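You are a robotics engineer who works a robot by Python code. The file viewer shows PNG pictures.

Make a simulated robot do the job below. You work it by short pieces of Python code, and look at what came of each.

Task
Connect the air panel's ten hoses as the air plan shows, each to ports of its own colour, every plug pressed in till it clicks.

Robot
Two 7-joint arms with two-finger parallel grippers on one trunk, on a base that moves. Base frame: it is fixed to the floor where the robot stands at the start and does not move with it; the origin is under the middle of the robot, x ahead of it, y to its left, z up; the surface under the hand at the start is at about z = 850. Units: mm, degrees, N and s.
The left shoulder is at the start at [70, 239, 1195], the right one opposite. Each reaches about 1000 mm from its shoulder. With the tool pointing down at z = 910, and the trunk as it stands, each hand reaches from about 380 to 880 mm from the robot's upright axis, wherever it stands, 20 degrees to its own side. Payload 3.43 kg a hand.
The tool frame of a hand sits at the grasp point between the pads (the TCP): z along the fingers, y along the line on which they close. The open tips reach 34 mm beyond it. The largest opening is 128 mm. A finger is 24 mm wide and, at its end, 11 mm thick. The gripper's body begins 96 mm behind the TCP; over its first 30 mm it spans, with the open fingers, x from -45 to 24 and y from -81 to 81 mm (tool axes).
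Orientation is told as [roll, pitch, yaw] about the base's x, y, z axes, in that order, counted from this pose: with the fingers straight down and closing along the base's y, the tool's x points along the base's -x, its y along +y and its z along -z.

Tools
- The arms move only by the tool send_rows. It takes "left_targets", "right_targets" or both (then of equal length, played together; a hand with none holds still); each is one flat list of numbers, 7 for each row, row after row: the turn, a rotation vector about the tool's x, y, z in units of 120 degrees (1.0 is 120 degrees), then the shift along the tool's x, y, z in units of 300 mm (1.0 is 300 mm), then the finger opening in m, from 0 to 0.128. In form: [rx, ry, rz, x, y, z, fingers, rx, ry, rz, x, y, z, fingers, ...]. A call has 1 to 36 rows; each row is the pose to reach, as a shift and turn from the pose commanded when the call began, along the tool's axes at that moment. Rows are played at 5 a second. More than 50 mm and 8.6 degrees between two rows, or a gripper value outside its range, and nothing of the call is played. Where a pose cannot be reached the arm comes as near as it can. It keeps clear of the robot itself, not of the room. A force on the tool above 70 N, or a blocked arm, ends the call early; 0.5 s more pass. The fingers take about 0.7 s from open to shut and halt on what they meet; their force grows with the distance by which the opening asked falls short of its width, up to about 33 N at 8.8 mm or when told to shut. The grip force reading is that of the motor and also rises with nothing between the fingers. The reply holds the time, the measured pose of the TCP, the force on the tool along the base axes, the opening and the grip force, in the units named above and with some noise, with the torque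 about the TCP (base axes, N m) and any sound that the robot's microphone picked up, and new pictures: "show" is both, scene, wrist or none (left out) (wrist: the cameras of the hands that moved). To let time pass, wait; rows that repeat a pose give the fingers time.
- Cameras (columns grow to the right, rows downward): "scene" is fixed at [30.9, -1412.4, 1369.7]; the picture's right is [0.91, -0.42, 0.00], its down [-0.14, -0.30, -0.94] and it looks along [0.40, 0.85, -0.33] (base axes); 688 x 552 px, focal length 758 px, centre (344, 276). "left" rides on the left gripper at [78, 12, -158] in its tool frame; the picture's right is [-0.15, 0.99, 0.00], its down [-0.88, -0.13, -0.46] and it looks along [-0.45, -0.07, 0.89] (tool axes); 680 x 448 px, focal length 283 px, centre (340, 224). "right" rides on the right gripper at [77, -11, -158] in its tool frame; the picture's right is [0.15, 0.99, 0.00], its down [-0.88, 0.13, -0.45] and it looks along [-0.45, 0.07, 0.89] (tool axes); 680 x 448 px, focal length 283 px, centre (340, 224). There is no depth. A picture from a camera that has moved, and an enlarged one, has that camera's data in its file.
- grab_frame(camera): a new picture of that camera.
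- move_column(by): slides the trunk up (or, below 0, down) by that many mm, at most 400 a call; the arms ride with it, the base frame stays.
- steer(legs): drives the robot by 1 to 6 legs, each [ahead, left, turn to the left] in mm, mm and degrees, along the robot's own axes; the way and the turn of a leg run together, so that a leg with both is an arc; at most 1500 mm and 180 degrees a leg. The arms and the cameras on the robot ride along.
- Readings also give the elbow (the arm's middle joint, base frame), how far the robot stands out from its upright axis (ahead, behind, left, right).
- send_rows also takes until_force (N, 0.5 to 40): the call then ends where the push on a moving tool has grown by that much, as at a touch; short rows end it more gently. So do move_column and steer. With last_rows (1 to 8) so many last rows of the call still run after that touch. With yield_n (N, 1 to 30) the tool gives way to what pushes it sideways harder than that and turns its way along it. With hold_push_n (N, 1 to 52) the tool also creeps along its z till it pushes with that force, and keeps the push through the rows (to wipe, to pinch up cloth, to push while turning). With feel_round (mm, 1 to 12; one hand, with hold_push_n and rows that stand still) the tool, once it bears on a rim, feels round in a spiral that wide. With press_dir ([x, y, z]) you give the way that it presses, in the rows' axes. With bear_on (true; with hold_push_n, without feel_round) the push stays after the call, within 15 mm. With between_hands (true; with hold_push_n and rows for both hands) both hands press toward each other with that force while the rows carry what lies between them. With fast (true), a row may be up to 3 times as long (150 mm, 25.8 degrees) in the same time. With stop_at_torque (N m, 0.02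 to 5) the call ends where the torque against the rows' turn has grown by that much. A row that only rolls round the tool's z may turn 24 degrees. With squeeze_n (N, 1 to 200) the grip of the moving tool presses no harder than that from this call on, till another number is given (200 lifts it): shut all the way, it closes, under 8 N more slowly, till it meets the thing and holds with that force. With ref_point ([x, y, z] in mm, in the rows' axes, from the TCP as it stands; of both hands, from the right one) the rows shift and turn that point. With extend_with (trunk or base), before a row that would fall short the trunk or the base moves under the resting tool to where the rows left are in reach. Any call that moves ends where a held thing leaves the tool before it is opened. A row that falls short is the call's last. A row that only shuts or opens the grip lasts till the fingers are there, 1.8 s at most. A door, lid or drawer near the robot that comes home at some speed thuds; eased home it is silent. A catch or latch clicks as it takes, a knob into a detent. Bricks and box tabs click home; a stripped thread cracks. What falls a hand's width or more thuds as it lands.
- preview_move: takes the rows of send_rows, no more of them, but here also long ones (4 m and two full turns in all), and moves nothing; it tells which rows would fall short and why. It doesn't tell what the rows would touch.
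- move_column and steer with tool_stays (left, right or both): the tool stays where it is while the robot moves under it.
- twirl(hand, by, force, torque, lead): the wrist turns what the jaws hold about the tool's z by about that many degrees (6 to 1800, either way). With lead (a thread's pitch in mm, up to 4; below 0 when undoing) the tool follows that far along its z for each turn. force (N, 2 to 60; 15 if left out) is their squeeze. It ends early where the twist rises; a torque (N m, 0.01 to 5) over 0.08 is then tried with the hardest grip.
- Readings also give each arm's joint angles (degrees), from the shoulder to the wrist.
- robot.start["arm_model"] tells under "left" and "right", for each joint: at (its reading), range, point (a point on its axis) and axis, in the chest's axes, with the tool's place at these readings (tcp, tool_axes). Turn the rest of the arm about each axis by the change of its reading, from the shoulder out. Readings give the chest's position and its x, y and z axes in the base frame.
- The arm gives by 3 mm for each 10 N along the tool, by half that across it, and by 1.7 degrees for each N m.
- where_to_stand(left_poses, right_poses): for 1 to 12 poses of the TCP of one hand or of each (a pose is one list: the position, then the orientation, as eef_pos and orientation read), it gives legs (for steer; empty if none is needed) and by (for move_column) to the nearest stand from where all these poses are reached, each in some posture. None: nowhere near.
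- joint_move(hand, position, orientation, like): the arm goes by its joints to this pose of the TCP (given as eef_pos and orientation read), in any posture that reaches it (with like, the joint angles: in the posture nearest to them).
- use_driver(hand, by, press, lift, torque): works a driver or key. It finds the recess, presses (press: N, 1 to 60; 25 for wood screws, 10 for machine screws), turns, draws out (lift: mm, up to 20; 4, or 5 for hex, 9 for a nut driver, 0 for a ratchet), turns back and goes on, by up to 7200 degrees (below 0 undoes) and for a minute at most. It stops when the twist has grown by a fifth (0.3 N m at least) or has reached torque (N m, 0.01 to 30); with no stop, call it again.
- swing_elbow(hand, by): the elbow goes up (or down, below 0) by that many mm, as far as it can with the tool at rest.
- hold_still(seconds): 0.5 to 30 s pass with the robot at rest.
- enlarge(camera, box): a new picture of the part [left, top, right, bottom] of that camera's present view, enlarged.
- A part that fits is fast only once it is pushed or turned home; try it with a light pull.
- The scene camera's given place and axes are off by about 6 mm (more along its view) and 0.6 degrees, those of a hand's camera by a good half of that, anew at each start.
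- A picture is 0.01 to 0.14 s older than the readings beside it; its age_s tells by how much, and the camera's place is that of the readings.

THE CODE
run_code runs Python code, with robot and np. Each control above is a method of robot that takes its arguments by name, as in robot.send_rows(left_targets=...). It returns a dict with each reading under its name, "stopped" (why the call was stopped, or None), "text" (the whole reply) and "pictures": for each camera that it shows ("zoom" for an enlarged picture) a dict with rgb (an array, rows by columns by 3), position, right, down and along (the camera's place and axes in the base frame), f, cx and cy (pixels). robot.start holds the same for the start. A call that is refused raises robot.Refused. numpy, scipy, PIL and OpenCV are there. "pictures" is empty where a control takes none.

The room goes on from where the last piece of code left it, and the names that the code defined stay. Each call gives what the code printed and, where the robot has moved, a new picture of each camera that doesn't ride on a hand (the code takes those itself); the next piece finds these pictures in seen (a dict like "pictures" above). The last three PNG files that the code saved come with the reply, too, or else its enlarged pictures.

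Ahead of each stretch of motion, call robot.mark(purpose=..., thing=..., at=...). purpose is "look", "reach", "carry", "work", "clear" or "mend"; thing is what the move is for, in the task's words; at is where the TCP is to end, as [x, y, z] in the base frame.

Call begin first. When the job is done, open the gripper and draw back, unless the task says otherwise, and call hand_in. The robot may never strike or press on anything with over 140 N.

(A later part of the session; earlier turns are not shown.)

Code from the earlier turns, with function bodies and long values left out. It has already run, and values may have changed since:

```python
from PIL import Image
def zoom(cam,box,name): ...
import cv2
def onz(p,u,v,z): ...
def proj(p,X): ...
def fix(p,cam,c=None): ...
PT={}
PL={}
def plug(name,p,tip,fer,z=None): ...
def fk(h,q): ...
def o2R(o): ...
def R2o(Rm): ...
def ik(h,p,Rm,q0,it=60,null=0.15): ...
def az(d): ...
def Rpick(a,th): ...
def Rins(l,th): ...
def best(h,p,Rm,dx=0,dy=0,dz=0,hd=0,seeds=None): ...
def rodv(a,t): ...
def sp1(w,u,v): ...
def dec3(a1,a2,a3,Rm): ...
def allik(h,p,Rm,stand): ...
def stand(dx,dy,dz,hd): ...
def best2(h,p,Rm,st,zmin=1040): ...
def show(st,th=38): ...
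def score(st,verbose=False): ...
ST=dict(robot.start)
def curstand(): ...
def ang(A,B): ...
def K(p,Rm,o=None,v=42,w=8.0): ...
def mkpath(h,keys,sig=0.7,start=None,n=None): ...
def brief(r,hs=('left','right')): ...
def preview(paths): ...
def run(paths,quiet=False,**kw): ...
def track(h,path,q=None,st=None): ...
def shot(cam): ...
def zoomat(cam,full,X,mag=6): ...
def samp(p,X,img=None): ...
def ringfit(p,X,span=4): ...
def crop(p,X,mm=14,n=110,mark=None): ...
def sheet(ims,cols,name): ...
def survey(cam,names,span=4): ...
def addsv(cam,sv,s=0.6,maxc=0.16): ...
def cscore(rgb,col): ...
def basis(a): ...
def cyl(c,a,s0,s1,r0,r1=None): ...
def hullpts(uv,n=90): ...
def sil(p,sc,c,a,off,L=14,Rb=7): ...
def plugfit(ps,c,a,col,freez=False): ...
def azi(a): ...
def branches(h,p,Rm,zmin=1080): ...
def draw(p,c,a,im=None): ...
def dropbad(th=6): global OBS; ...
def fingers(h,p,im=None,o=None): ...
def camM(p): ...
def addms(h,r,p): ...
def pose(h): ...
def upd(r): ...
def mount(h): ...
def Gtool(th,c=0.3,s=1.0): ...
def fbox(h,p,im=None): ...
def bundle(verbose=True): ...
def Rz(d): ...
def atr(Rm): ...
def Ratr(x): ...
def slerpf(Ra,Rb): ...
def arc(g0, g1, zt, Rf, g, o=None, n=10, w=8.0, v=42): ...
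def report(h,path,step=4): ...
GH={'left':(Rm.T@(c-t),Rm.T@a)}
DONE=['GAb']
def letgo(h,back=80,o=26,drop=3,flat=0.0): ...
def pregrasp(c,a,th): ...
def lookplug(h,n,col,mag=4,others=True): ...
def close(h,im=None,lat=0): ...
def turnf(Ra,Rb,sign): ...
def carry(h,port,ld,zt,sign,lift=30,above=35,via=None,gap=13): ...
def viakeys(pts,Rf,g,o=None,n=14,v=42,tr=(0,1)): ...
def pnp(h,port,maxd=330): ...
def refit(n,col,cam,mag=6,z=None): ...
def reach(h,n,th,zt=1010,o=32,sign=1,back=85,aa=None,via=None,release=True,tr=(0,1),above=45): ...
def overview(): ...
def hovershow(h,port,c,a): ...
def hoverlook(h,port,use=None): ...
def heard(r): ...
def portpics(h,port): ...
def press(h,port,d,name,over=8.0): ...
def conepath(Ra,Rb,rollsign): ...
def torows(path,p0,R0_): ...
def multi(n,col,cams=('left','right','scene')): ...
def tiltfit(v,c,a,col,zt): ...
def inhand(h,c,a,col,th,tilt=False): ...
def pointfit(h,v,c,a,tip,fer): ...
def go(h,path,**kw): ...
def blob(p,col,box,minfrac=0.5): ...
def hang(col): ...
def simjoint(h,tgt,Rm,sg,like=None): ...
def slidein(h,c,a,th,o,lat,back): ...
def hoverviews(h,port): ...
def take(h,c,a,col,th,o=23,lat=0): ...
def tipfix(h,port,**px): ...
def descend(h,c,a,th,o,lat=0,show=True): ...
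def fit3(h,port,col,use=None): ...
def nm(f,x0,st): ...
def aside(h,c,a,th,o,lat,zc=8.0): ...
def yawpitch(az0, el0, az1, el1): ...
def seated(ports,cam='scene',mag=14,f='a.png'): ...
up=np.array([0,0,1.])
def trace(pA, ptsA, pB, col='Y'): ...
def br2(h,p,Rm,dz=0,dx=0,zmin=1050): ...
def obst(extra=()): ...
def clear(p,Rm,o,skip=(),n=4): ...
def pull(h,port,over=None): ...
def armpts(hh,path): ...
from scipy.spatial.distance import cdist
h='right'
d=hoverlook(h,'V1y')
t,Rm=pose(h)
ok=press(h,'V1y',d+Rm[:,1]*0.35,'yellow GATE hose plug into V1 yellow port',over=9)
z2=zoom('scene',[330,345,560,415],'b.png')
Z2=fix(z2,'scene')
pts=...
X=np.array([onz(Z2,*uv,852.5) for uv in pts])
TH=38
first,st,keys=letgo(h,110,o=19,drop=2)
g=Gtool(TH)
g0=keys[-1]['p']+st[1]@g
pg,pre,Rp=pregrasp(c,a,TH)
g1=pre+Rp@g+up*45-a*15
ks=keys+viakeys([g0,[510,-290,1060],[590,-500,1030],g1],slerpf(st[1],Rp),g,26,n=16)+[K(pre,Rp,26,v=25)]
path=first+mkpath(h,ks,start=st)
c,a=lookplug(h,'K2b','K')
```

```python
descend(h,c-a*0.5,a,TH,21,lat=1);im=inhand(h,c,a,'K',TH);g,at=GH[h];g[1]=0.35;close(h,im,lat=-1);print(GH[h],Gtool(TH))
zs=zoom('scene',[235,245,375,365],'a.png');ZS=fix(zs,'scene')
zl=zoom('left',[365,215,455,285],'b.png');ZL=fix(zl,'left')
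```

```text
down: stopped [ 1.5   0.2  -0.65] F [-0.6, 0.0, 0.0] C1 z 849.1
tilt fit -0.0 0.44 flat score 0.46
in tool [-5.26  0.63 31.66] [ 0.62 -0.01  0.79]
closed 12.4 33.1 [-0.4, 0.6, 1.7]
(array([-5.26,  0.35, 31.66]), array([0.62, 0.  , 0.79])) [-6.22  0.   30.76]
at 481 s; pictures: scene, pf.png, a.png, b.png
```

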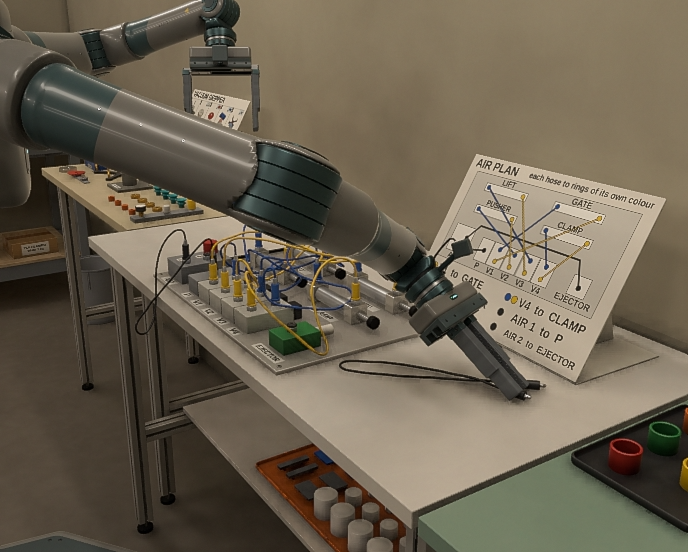

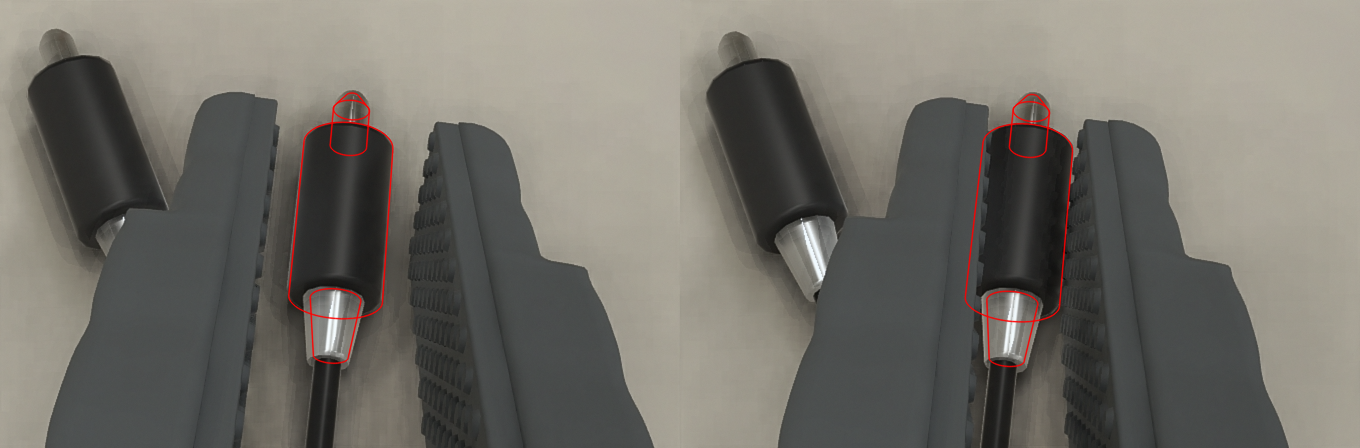

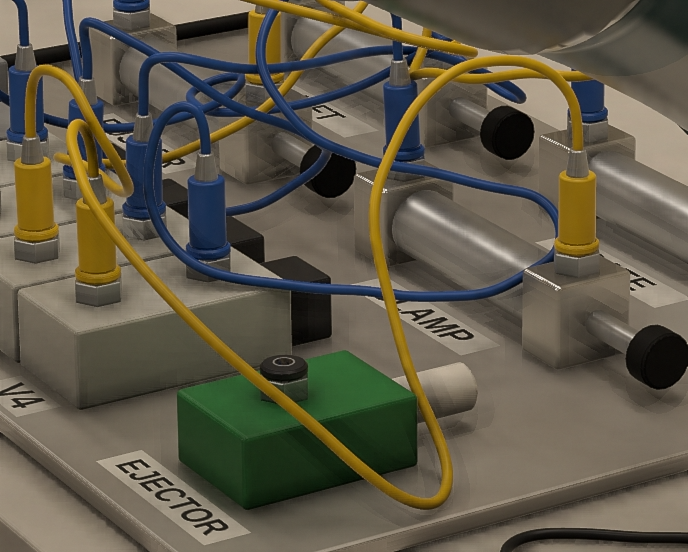

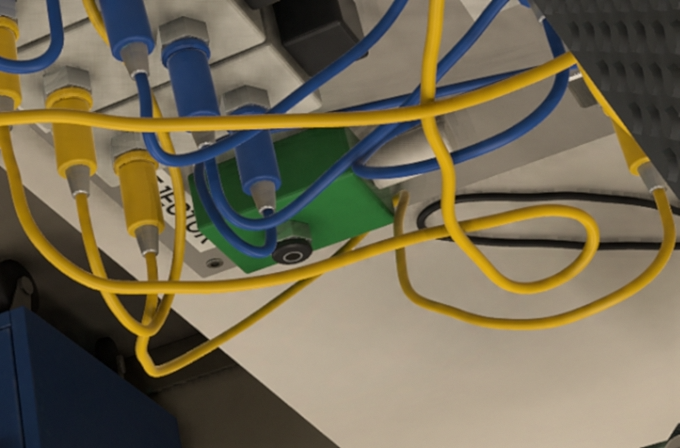

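```python
path=carry(h,'EJ',-66,1020,1,via=[[610,-610,950],[520,-520,1010],[450,-400,1000]]);report(h,path)
print([clear(p,R_,12.5,n=1)[0][0] for p,R_,o in path])
robot.mark(purpose='carry',thing='black hose plug to EJECTOR port',at=path[-1][0].tolist())
r=go(h,path)
d=hoverlook(h,'EJ')
```

```text
rows 17 max err 0.0 min margin 23 min elbow z 1178 end q [ 63.  61. -77. 103. 113. -73. -81.]
every row is in reach
[np.float64(116.3), np.float64(129.1), np.float64(160.5), np.float64(192.6), np.float64(206.2), np.float64(216.0), np.float64(226.5), np.float64(220.1), np.float64(199.0), np.float64(177.7), np.float64(159.5), np.float64(146.3), np.float64(126.6), np.float64(102.7), np.float64(92.5), np.float64(90.2), np.float64(90.0)]
t 485.0 stopped: None
  right [442.2, -381.3, 957.4] [-0.3, -38.1, 114.4] F [-0.3, -0.6, -0.7] T [0.03, 0.03, 0.0] open 12.4 grip 33.3 q [64.9, 61.9, -79.6, 104.3, 113.6, -71.8, -81.2] elb [228.7, -713.6, 1206.2]
  | right joints allow a turn about the tool's z of: [260.0, -90.0]
 ring right 0.039 [-0.37  0.1   0.36] ok
 ring scene 0.079 [ 0.03 -0.06 -0.11] ok
 ring left 0.066 [-1.23 -0.17  0.68] ok
 depth scene 5.0 score 0.04 -0.01
 depth left 1.25 score 0.33 -0.01
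lambda 1.25 port - tip [ -0.34  -2.05 -13.36] axis [ 0.  0. -1.]
at 485 s; pictures: scene, pf.png
```

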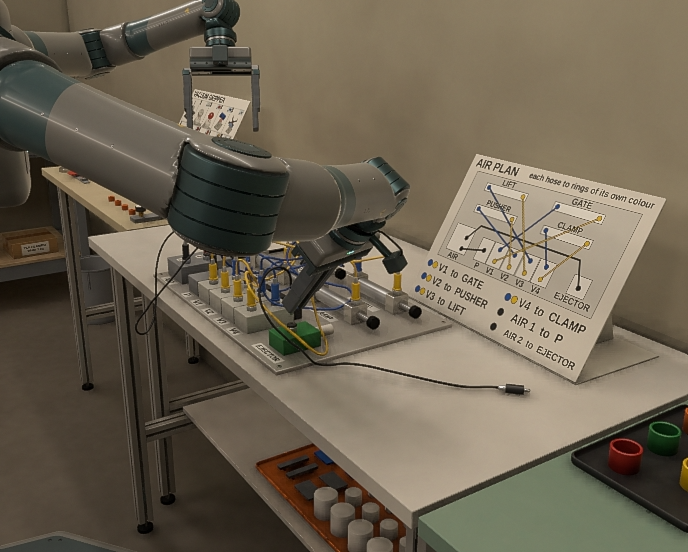

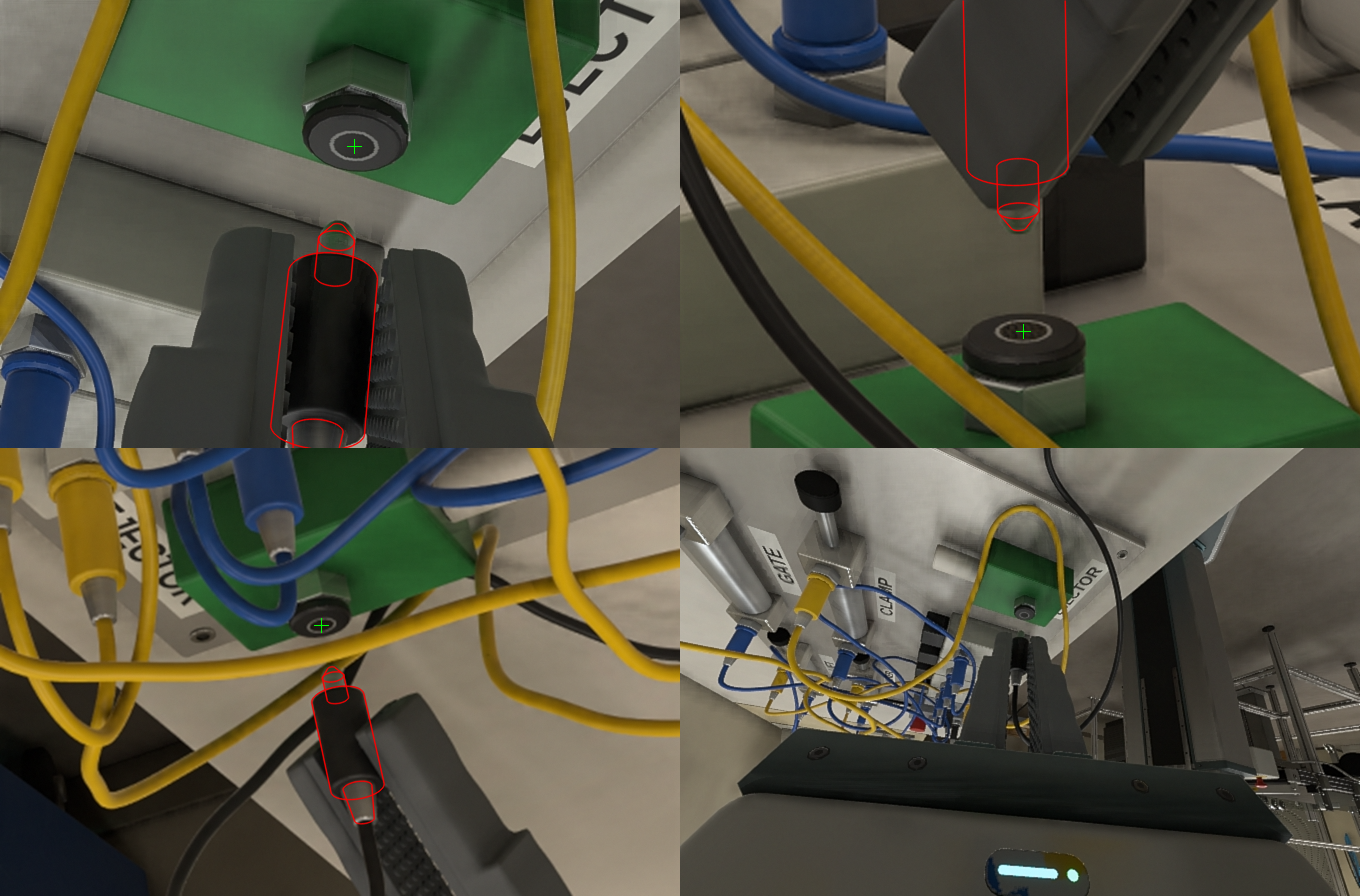

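```python
ok=press(h,'EJ',d,'black hose plug into EJECTOR port',over=9);print(ok)
seated(['EJ'],cam='left',mag=12,f='a.png')
z2=zoom('scene',[480,365,550,421],'b.png');z3=zoom('scene',[235,245,535,420],'c.png')
```

```text
press: stopped None sank 24.7 of 22.9 F [-2.0, 0.8, 18.3] ['heard: snap']
pull: F [-0.3, 4.2, 1.1] rose -0.4 []
True
at 489 s; pictures: scene, a.png, b.png, c.png
```

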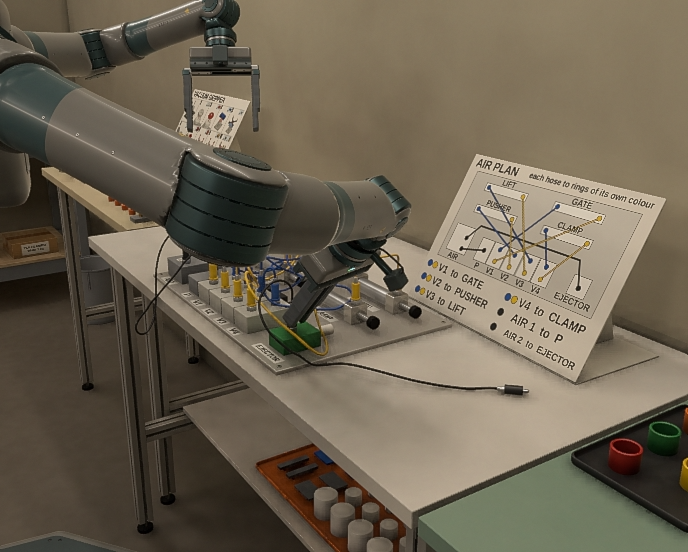

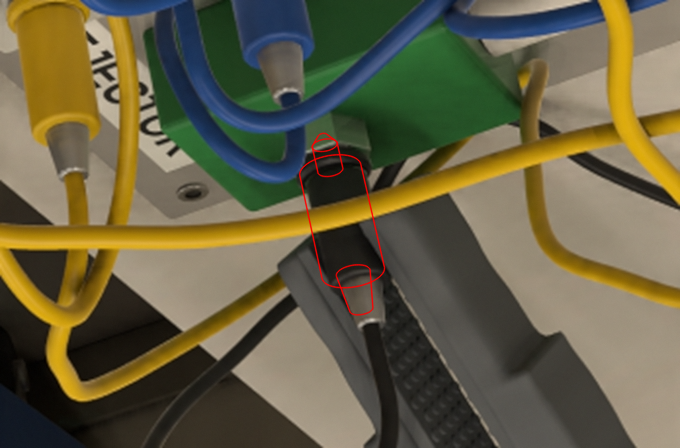

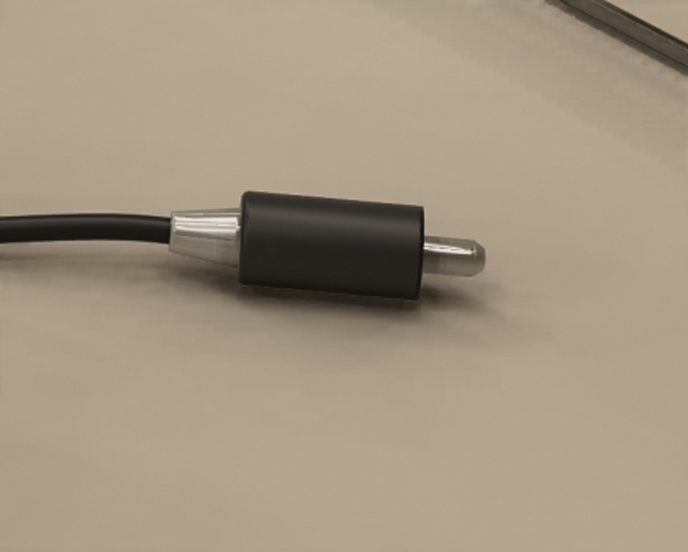

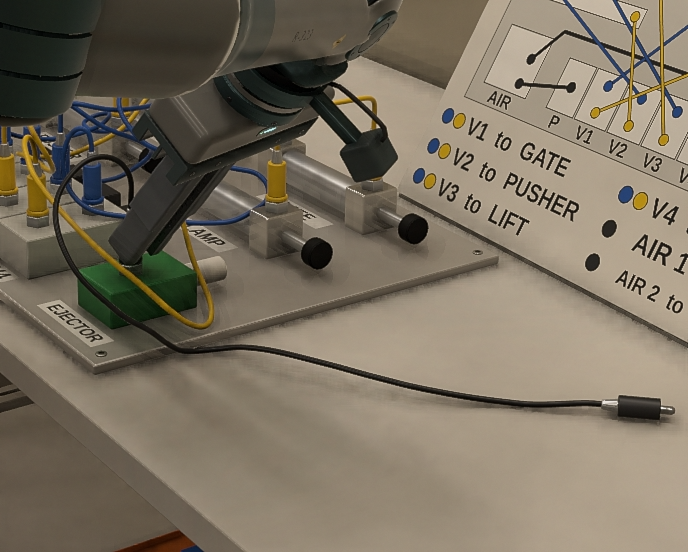

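```python
t,Rm=pose(h);r=run({h:[(t+up*2.8+[0,0.6,0],Rm,0)]*2},quiet=True);print(r[h+'_force'],heard(r))
Z2=fix(z2,'scene');plug('K2a',Z2,(487,258),(170,232))
TH=38
path,pg=reach(h,'K2a',TH,zt=1020,o=26,sign=-1,back=90);report(h,path)
for (p,R_,o) in path[::3]: print(np.round(p+R_@Gtool(TH)),np.round(atr(R_)),'cam',np.round(p+R_@[78,-12,-158]))
robot.mark(purpose='reach',thing='free plug of the EJECTOR black hose',at=pg.tolist())
r=go(h,path)
c,a=lookplug(h,'K2a','K')
BL=fix(zoomat('left',shot('left'),np.array([405,45,912]),8),'left');BS=fix(zoomat('scene',shot('scene'),np.array([405,45,912]),14),'scene')
def circ(p,C,r_):
    im=p['rgb'].copy();u=np.linspace(0,2*np.pi,40);X=np.array(C)+np.stack([r_*np.cos(u),r_*np.sin(u),0*u],1)
    cv2.polylines(im,[((proj(p,X)-.5)*16).astype(np.int32)],False,(0,255,0),1,cv2.LINE_AA,4);return im
sheet([circ(BL,(410,62,925),13),circ(BS,(410,62,925),13)[52:500,:680]],2,'a.png');seated(['EJ'],f='b.png')
```

```text
[0.0, 4.0, -7.4] []
K2a [ 666.96 -631.    857.3 ] az -34.5 len 45.4
rows 21 max err 0.0 min margin 28 min elbow z 1177 end q [ 62.  59. -89. 100.  15. -69. -81.]
every row is in reach
[ 433. -361.  909.] [114.  38. 180.] cam [ 519. -523. 1006.]
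[ 445. -388.  947.] [114.  38. 179.] cam [ 531. -550. 1044.]
[ 475. -432. 1000.] [111.  26. 172.] cam [ 552. -570. 1133.]
[ 523. -484. 1018.] [ 67.   7. 121.] cam [ 573. -567. 1201.]
[ 579. -545. 1016.] [-28.  19.  19.] cam [ 586. -567. 1222.]
[ 627. -597.  978.] [-35.  41.   4.] cam [ 582. -559. 1176.]
[ 653. -621.  901.] [-35.  52.   0.] cam [ 580. -557. 1083.]
t 493.7 stopped: None
  right [639.6, -616.3, 913.1] [0.3, 51.8, 145.7] F [-0.4, -0.3, -0.4] T [0.0, 0.01, 0.0] open 26.3 grip 0.0 q [66.5, 59.8, -94.4, 100.8, 16.7, -68.6, -78.8] elb [241.4, -705.0, 1196.7]
  | right joints allow a turn about the tool's z of: [360.0, -120.0]
K2a was [ 666.96 -631.    857.3 ] -34.5 now [ 668.16 -628.4   857.3 ] -35.6 score 0.53
at 494 s; pictures: scene, pf.png, a.png, b.png
```

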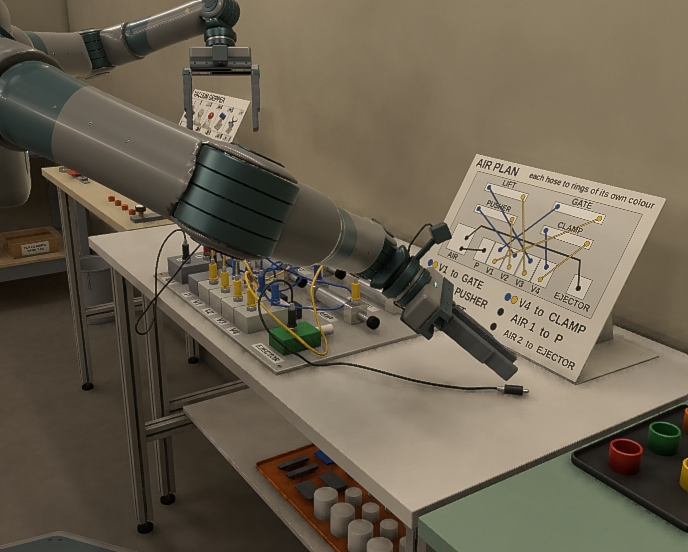

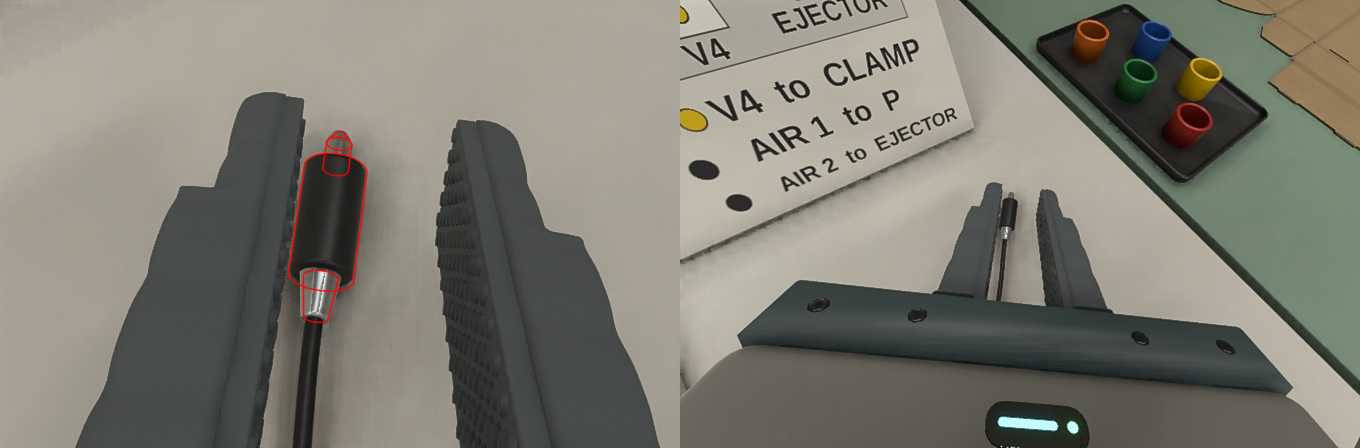

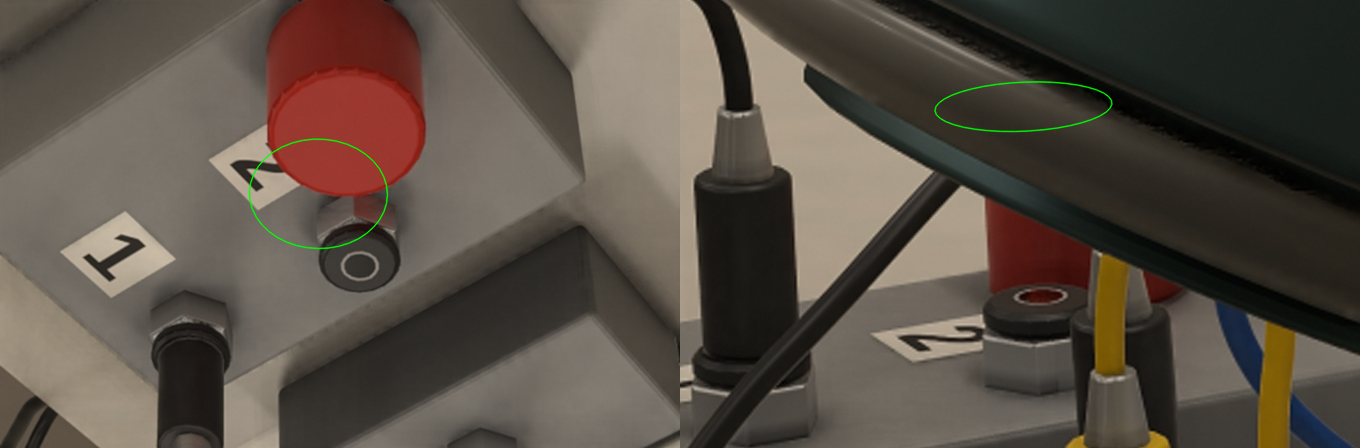

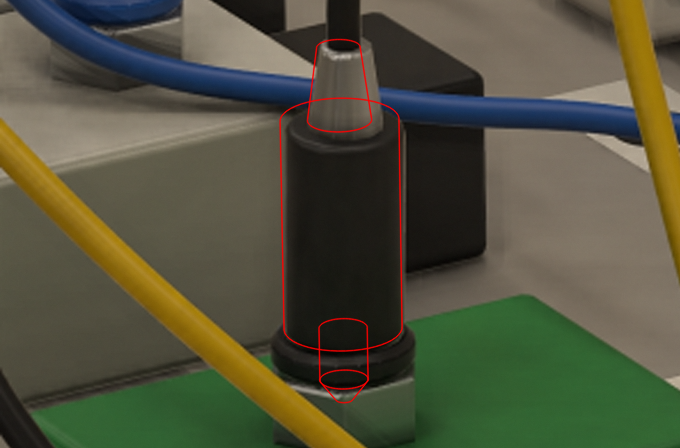

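```python
print('button',[np.round(onz(BL,347,131,z)) for z in (916,920,925)])
descend(h,c-a*0.5,a,TH,22);im=inhand(h,c,a,'K',TH);g,at=GH[h];g[1]=0.35;close(h,im);print(GH[h],Gtool(TH))
for ld in (-60,-72,-85):
    path=carry(h,'A2',ld,1200,1,via=[[625,-560,1010],[535,-420,1220],[455,-200,1200],[410,-15,1065]]);print(ld,end=' ');report(h,path)
    print(clear(path[-1][0]-up*23,path[-1][1],12.5,n=3))
    print(min(int(cdist(a_,b_).min()) for a_,b_ in zip(armpts('left',[(*pose('left'),126)]*len(path)),armpts('right',path))),max(np.linalg.norm(p+R_@g-PT['EJ']-[0,0,36]) for p,R_,o in path))
```

```text
button [array([419.,  66., 916.]), array([420.,  69., 920.]), array([422.,  72., 925.])]
down: stopped [-1.83  1.88 -2.09] F [0.8, 0.5, 1.1] C1 z 847.6
tilt fit 1.3 0.24 flat score 0.37
in tool [-4.25  0.58 32.95] [ 0.62 -0.01  0.79]
closed 12.5 32.7 [0.4, 0.2, 0.1]
(array([-4.25,  0.35, 32.95]), array([0.62, 0.  , 0.79])) [-6.22  0.   30.76]
-60 rows 29 max err 0.0 min margin 13 min elbow z 1153 end q [ 70.  17. -86. 101.  96. -62. -43.]
every row is in reach
[(np.float64(5.5), 'button', 'tip'), (np.float64(19.9), 'A1', 'tip'), (np.float64(30.8), 'P', 'fing')]
181 391.2784602386499
-72 rows 29 max err 0.0 min margin 13 min elbow z 1155 end q [ 70.  20. -88. 108.  86. -56. -25.]
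every row is in reach
[(np.float64(8.0), 'button', 'tip'), (np.float64(20.7), 'A1', 'tip'), (np.float64(29.0), 'P', 'fing')]
201 391.27878119492664
-85 rows 29 max err 0.0 min margin 13 min elbow z 1154 end q [ 70.  21. -90. 115.  71. -53.  -2.]
every row is in reach
[(np.float64(10.3), 'button', 'tip'), (np.float64(21.0), 'A1', 'tip'), (np.float64(31.8), 'P', 'fing')]
204 391.2787658449024
at 498 s; pictures: scene, pf.png
```

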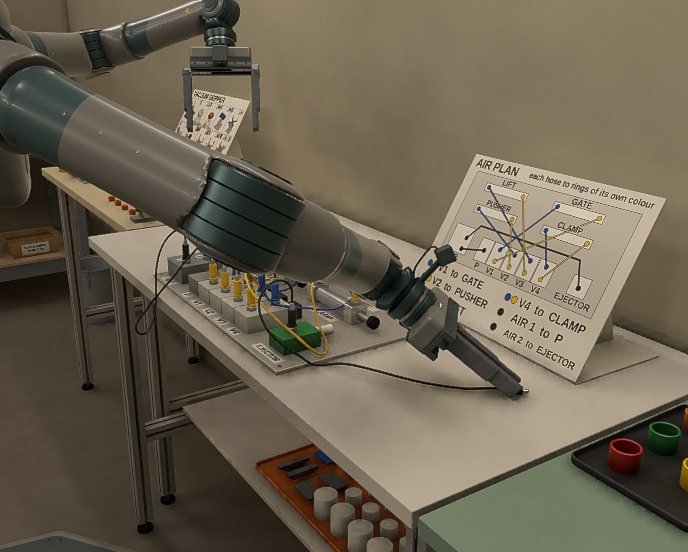

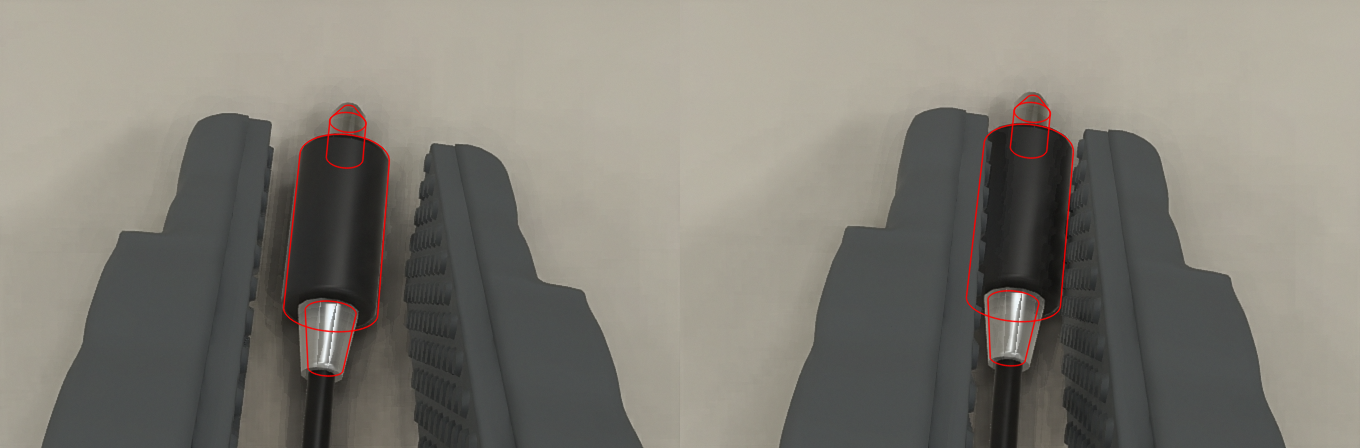

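```python
path=carry(h,'A2',-64,1200,1,via=[[625,-560,1010],[535,-420,1220],[455,-200,1200],[410,-15,1065]])
robot.mark(purpose='carry',thing='black EJECTOR hose plug to AIR 2 port',at=path[-1][0].tolist())
r=go(h,path)
d=hoverlook(h,'A2');zl=zoom('left',[250,110,470,290],'b.png')
```

```text
t 505.0 stopped: None
  right [415.9, 7.2, 964.3] [0.0, -37.7, 116.2] F [0.1, -0.2, 0.4] T [0.04, 0.0, 0.01] open 12.2 grip 32.9 q [69.9, 18.6, -86.1, 104.2, 92.2, -60.4, -37.0] elb [409.2, -453.0, 1150.5]
  | right joints allow a turn about the tool's z of: [210.0, -130.0]
 ring right 0.022 [-0.51 -0.74 -0.53] ok
 ring scene 0.122 [-0.07  0.01 -0.02] ok
 ring left 0.082 [-1.12 -0.69  0.98] ok
 depth scene 5.0 score 0.05 -0.02
 depth left 0.75 score 0.2 -0.07
lambda 0.75 port - tip [ -3.54   0.48 -10.49] axis [ 0.01 -0.   -1.  ]
at 505 s; pictures: scene, pf.png, b.png
```

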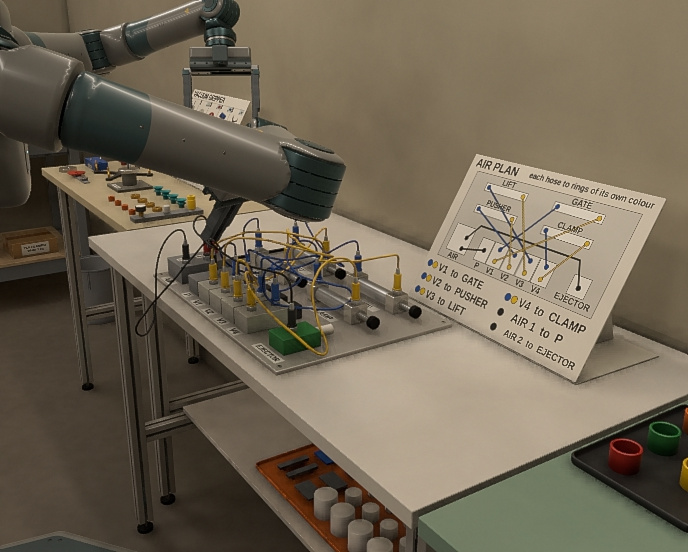

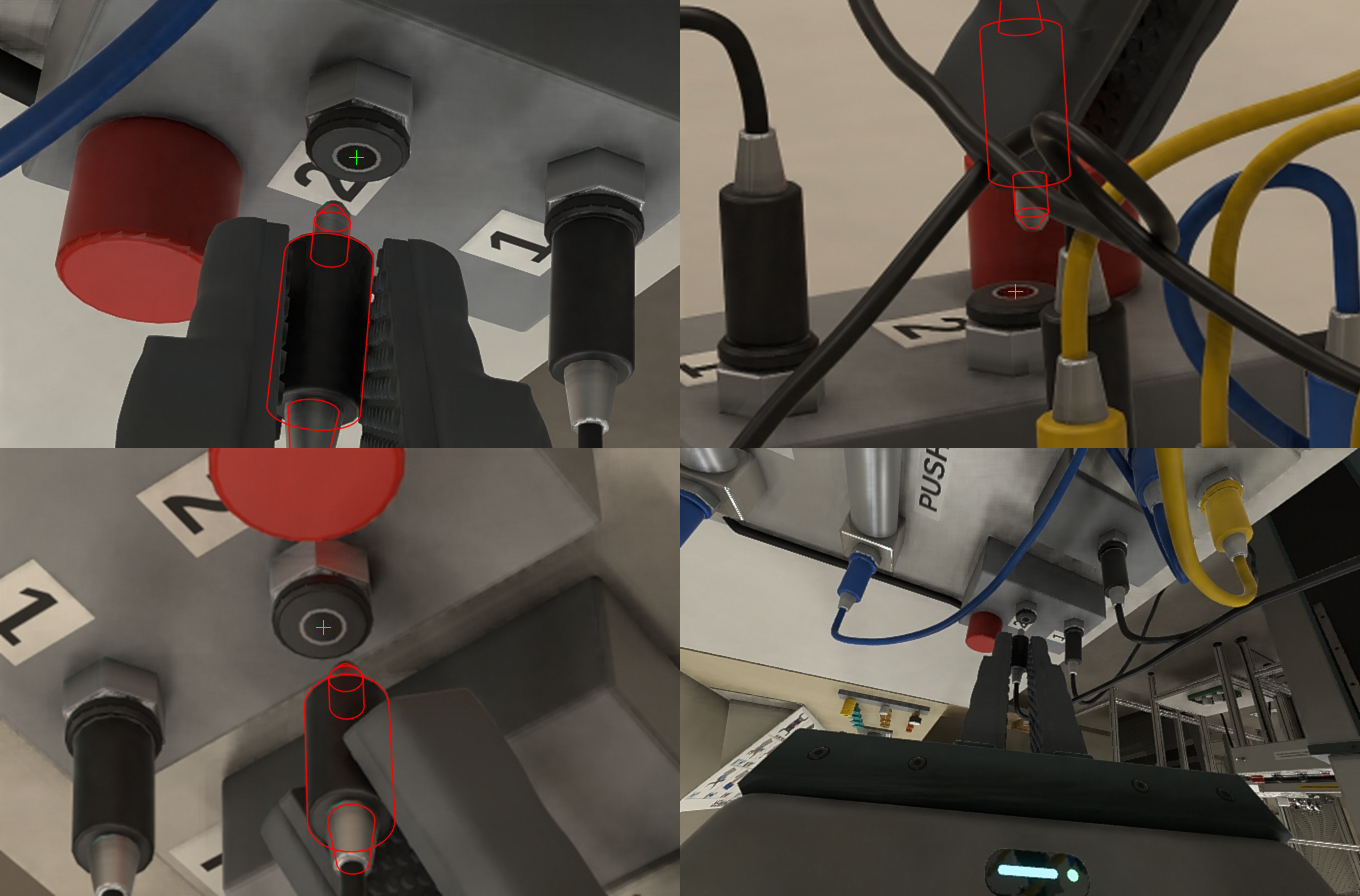

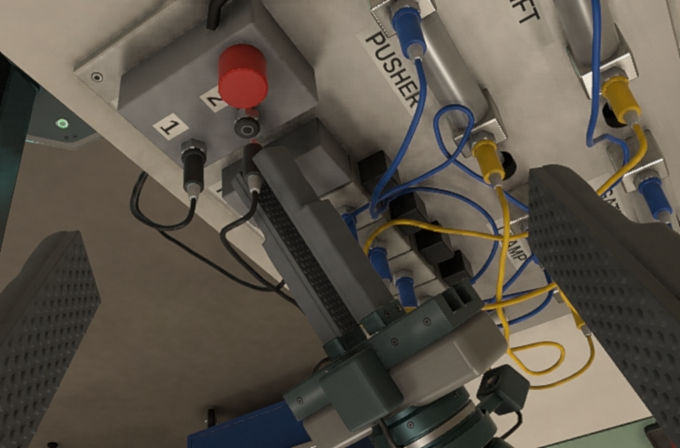

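```python
ok=press(h,'A2',d+[0.2,0,0],'black EJECTOR hose plug into AIR 2 port',over=9);print(ok)
if ok and ST[h+'_force'][2]>-2:
    t,Rm=pose(h);r=run({h:[(t+up*2,Rm,0)]*2},quiet=True);print(r[h+'_force'],heard(r))
seated(['A2'],cam='left',mag=10,f='a.png')
```

```text
press: stopped None sank 21.1 of 20.0 F [-0.8, -0.7, 15.3] ['heard: snap']
pull: F [-1.6, -0.5, 2.7] rose 0.3 []
True
[0.7, 2.2, -1.9] []
at 509 s; pictures: scene, pf.png, a.png
```

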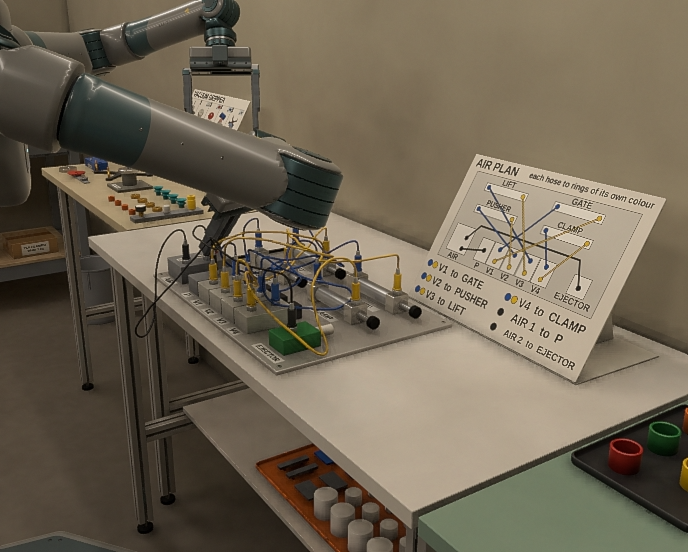

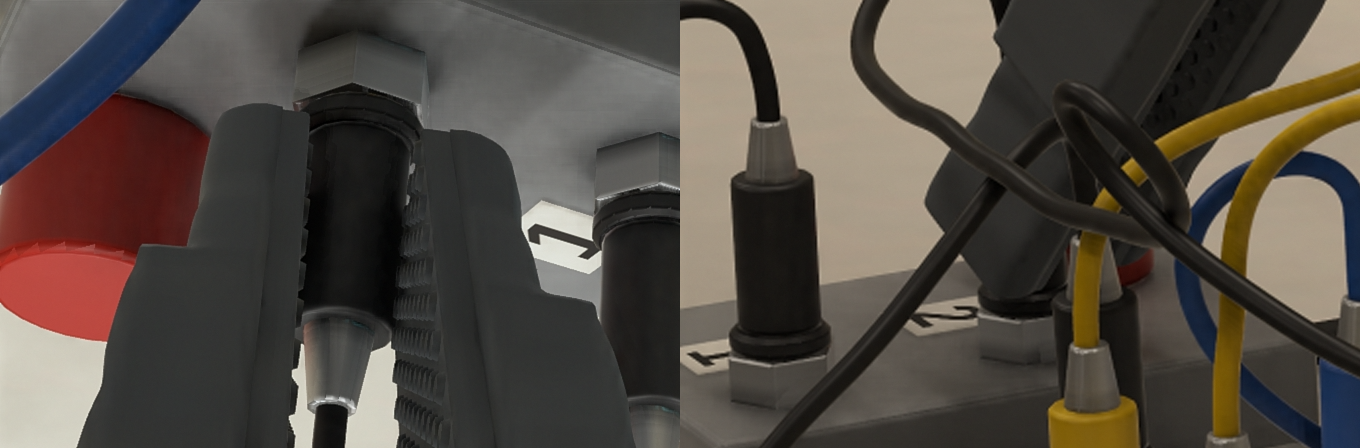

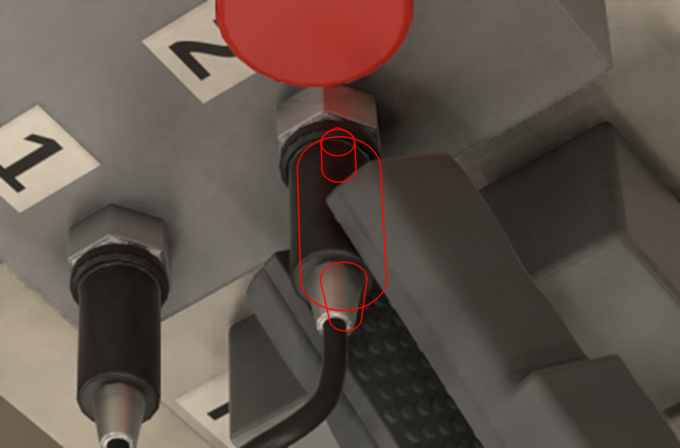

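```python
first,st,keys=letgo(h,110,o=20,drop=0.5)
Rpark=Rins(az(-78),27);ppark=np.array([540,-380,1235.])
keys+=viakeys([keys[-1]['p'],[490,-190,1160],ppark],slerpf(st[1],Rpark),np.zeros(3),None,n=8)
for i,k_ in enumerate(keys[2:]): k_['o']=20+(126-20)*min(1,(i+1)/6)
path=first+mkpath(h,keys,start=st);report(h,path)
robot.mark(purpose='clear',thing='air panel',at=ppark.tolist())
r=go(h,path);print(heard(r))
z1=zoom('right',[235,35,475,250],'a.png');z2=zoom('scene',[130,190,430,380],'b.png');z3=zoom('left',[255,20,515,290],'c.png')
print(len(DONE),DONE)
```

```text
rows 17 max err 0.0 min margin 20 min elbow z 1137 end q [ 96.  53. -75.  93. 118. -94. -56.]
every row is in reach
t 513.6 stopped: None
  right [536.5, -380.9, 1239.9] [-0.1, -26.9, 101.8] F [0.6, 0.1, -0.5] T [0.02, 0.01, -0.02] open 126.1 grip 0.0 q [94.6, 52.7, -71.5, 94.1, 117.4, -96.6, -53.5] elb [300.2, -674.4, 1324.8]
  | right joints allow a turn about the tool's z of: [250.0, -120.0]
[]
20 ['GAb', 'V1b', 'V3b', 'LIb', 'PUb', 'V2b', 'V4y', 'V4b', 'CLb', 'CLy', 'LIy', 'V3y', 'A1', 'P', 'V2y', 'PUy', 'GAy', 'V1y', 'EJ', 'A2']
at 514 s; pictures: scene, a.png, b.png, c.png
```

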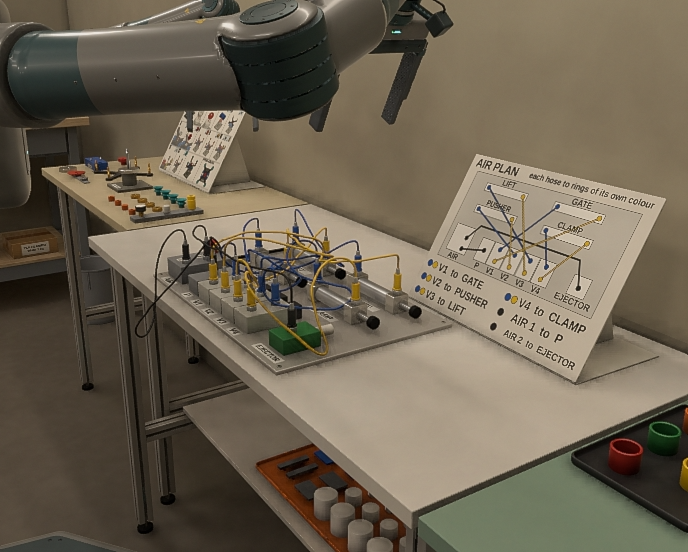

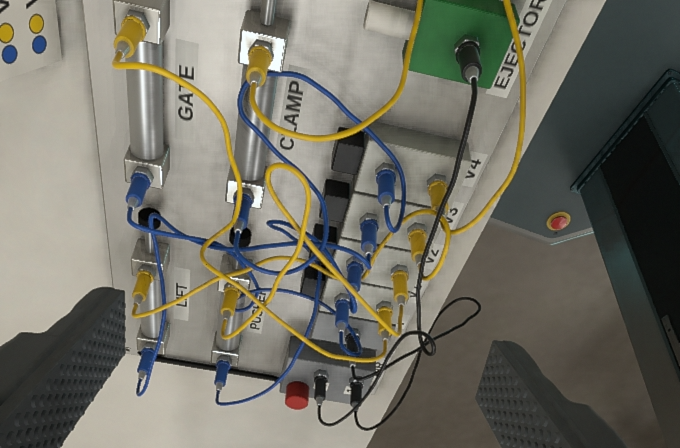

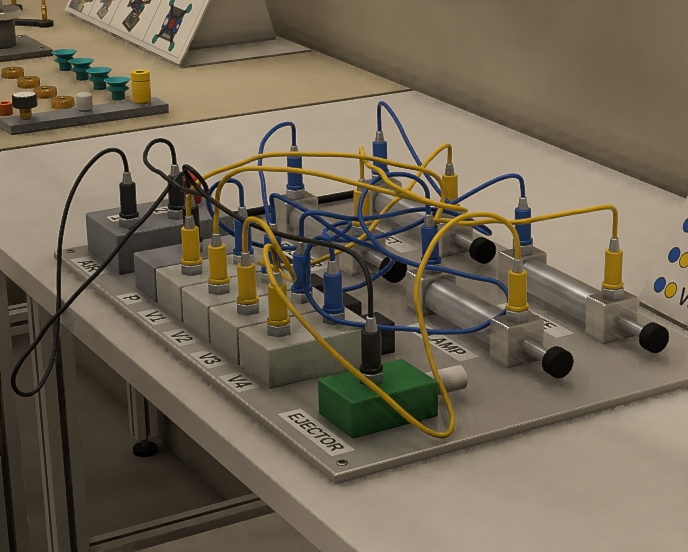

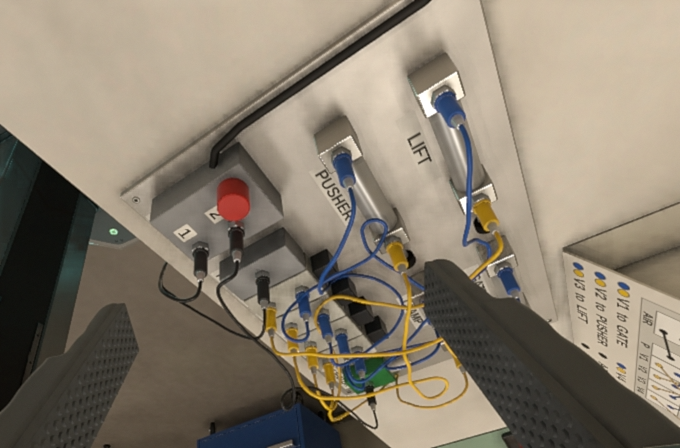

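```python
names=['A1','A2','P','V1y','V2y','V3y','V4y','EJ','V1b','V2b','V3b','V4b','PUb','PUy','LIb','LIy','CLb','CLy','GAb','GAy']
def tiles(cam,ports,mag,w=136,hh=300,sc=0.72):
    out=[];full=shot(cam)
    for p_ in ports:
        C_=PT[p_]+[0,0,13];v=fix(zoomat(cam,full,C_,mag),cam);im=v['rgb'].copy()
        for z in (0,36):
            u=np.linspace(0,2*np.pi,30);r_=6.85 if z==0 else 2.6;X=PT[p_]+np.stack([r_*np.cos(u),r_*np.sin(u),z-0.5*(z>0)+0*u],1)
            cv2.polylines(im,[((proj(v,X)-.5)*16).astype(np.int32)],False,(255,0,0),1,cv2.LINE_AA,4)
        uv=proj(v,C_);M=np.array([[sc,0,w/2-sc*uv[0]],[0,sc,hh/2+12-sc*uv[1]]]);t_=cv2.warpAffine(im,M,(w,hh),flags=cv2.INTER_AREA)
        cv2.putText(t_,p_,(3,16),cv2.FONT_HERSHEY_SIMPLEX,0.55,(255,255,255),2);out.append(t_)
    return out
T=tiles('scene',names,14,sc=0.78,hh=330)
Image.fromarray(np.vstack([np.hstack(T[:10]),np.hstack(T[10:])])).save('a.png')
T=tiles('right',names,14,sc=0.75,hh=280)
Image.fromarray(np.vstack([np.hstack(T[:10]),np.hstack(T[10:])])).save('b.png')
z=zoom('scene',[410,150,680,385],'c.png')
```

```text
at 514 s; pictures: a.png, b.png, c.png
```

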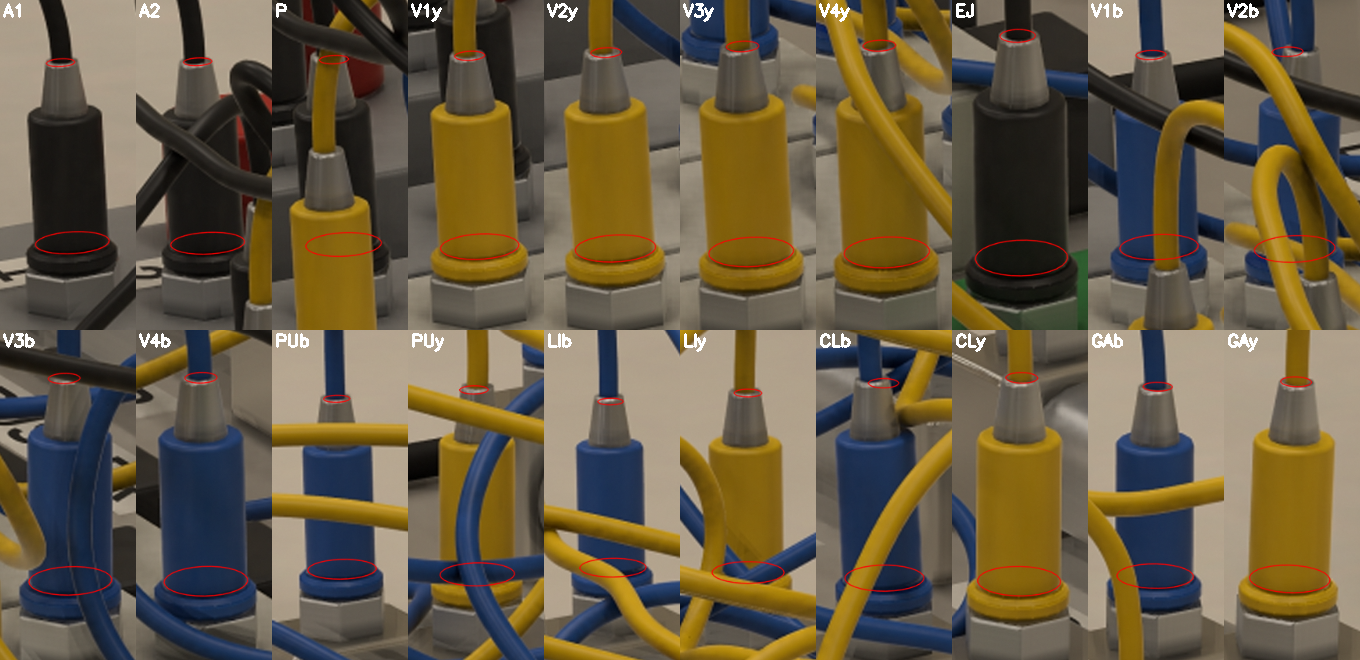

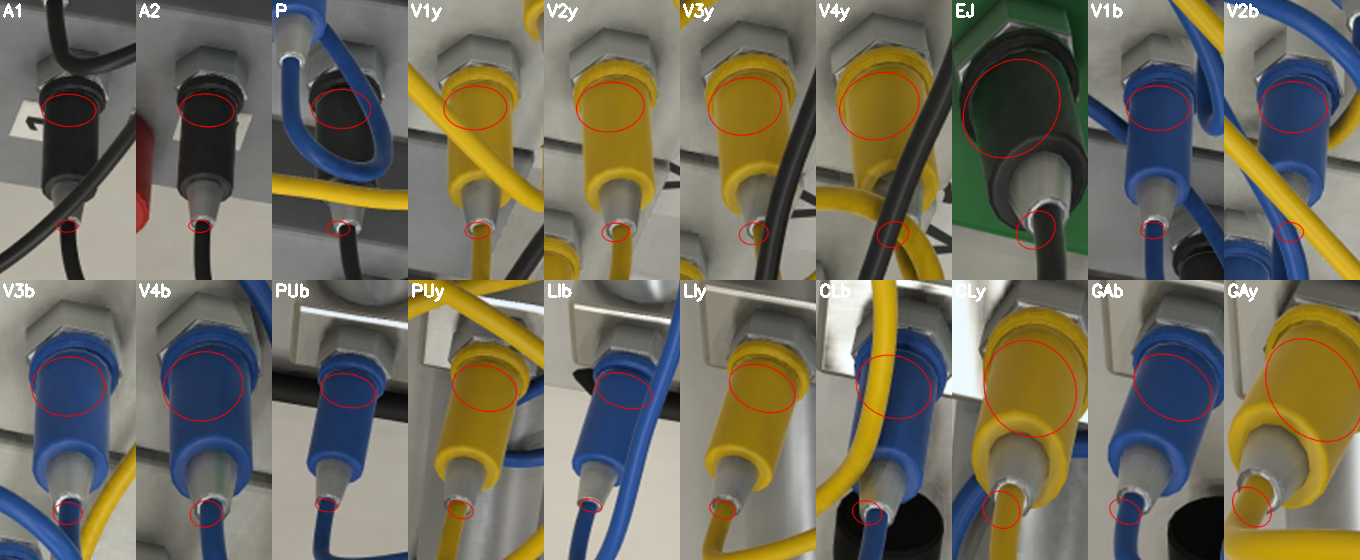

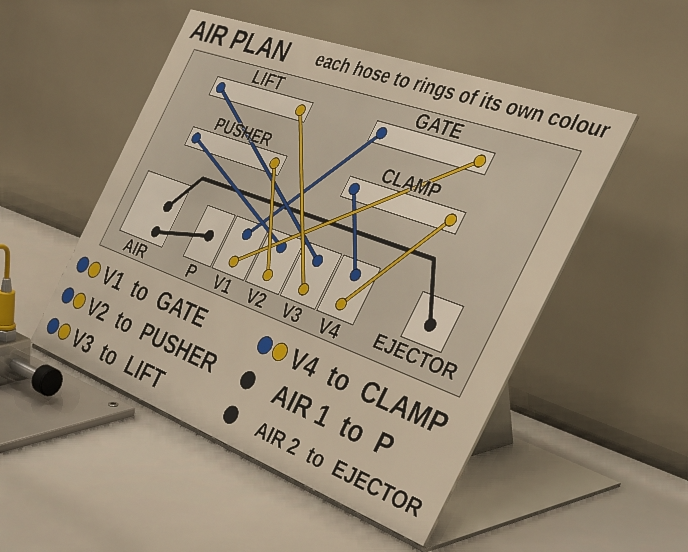

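Request:
hand_in()

```text
Handed in.
```

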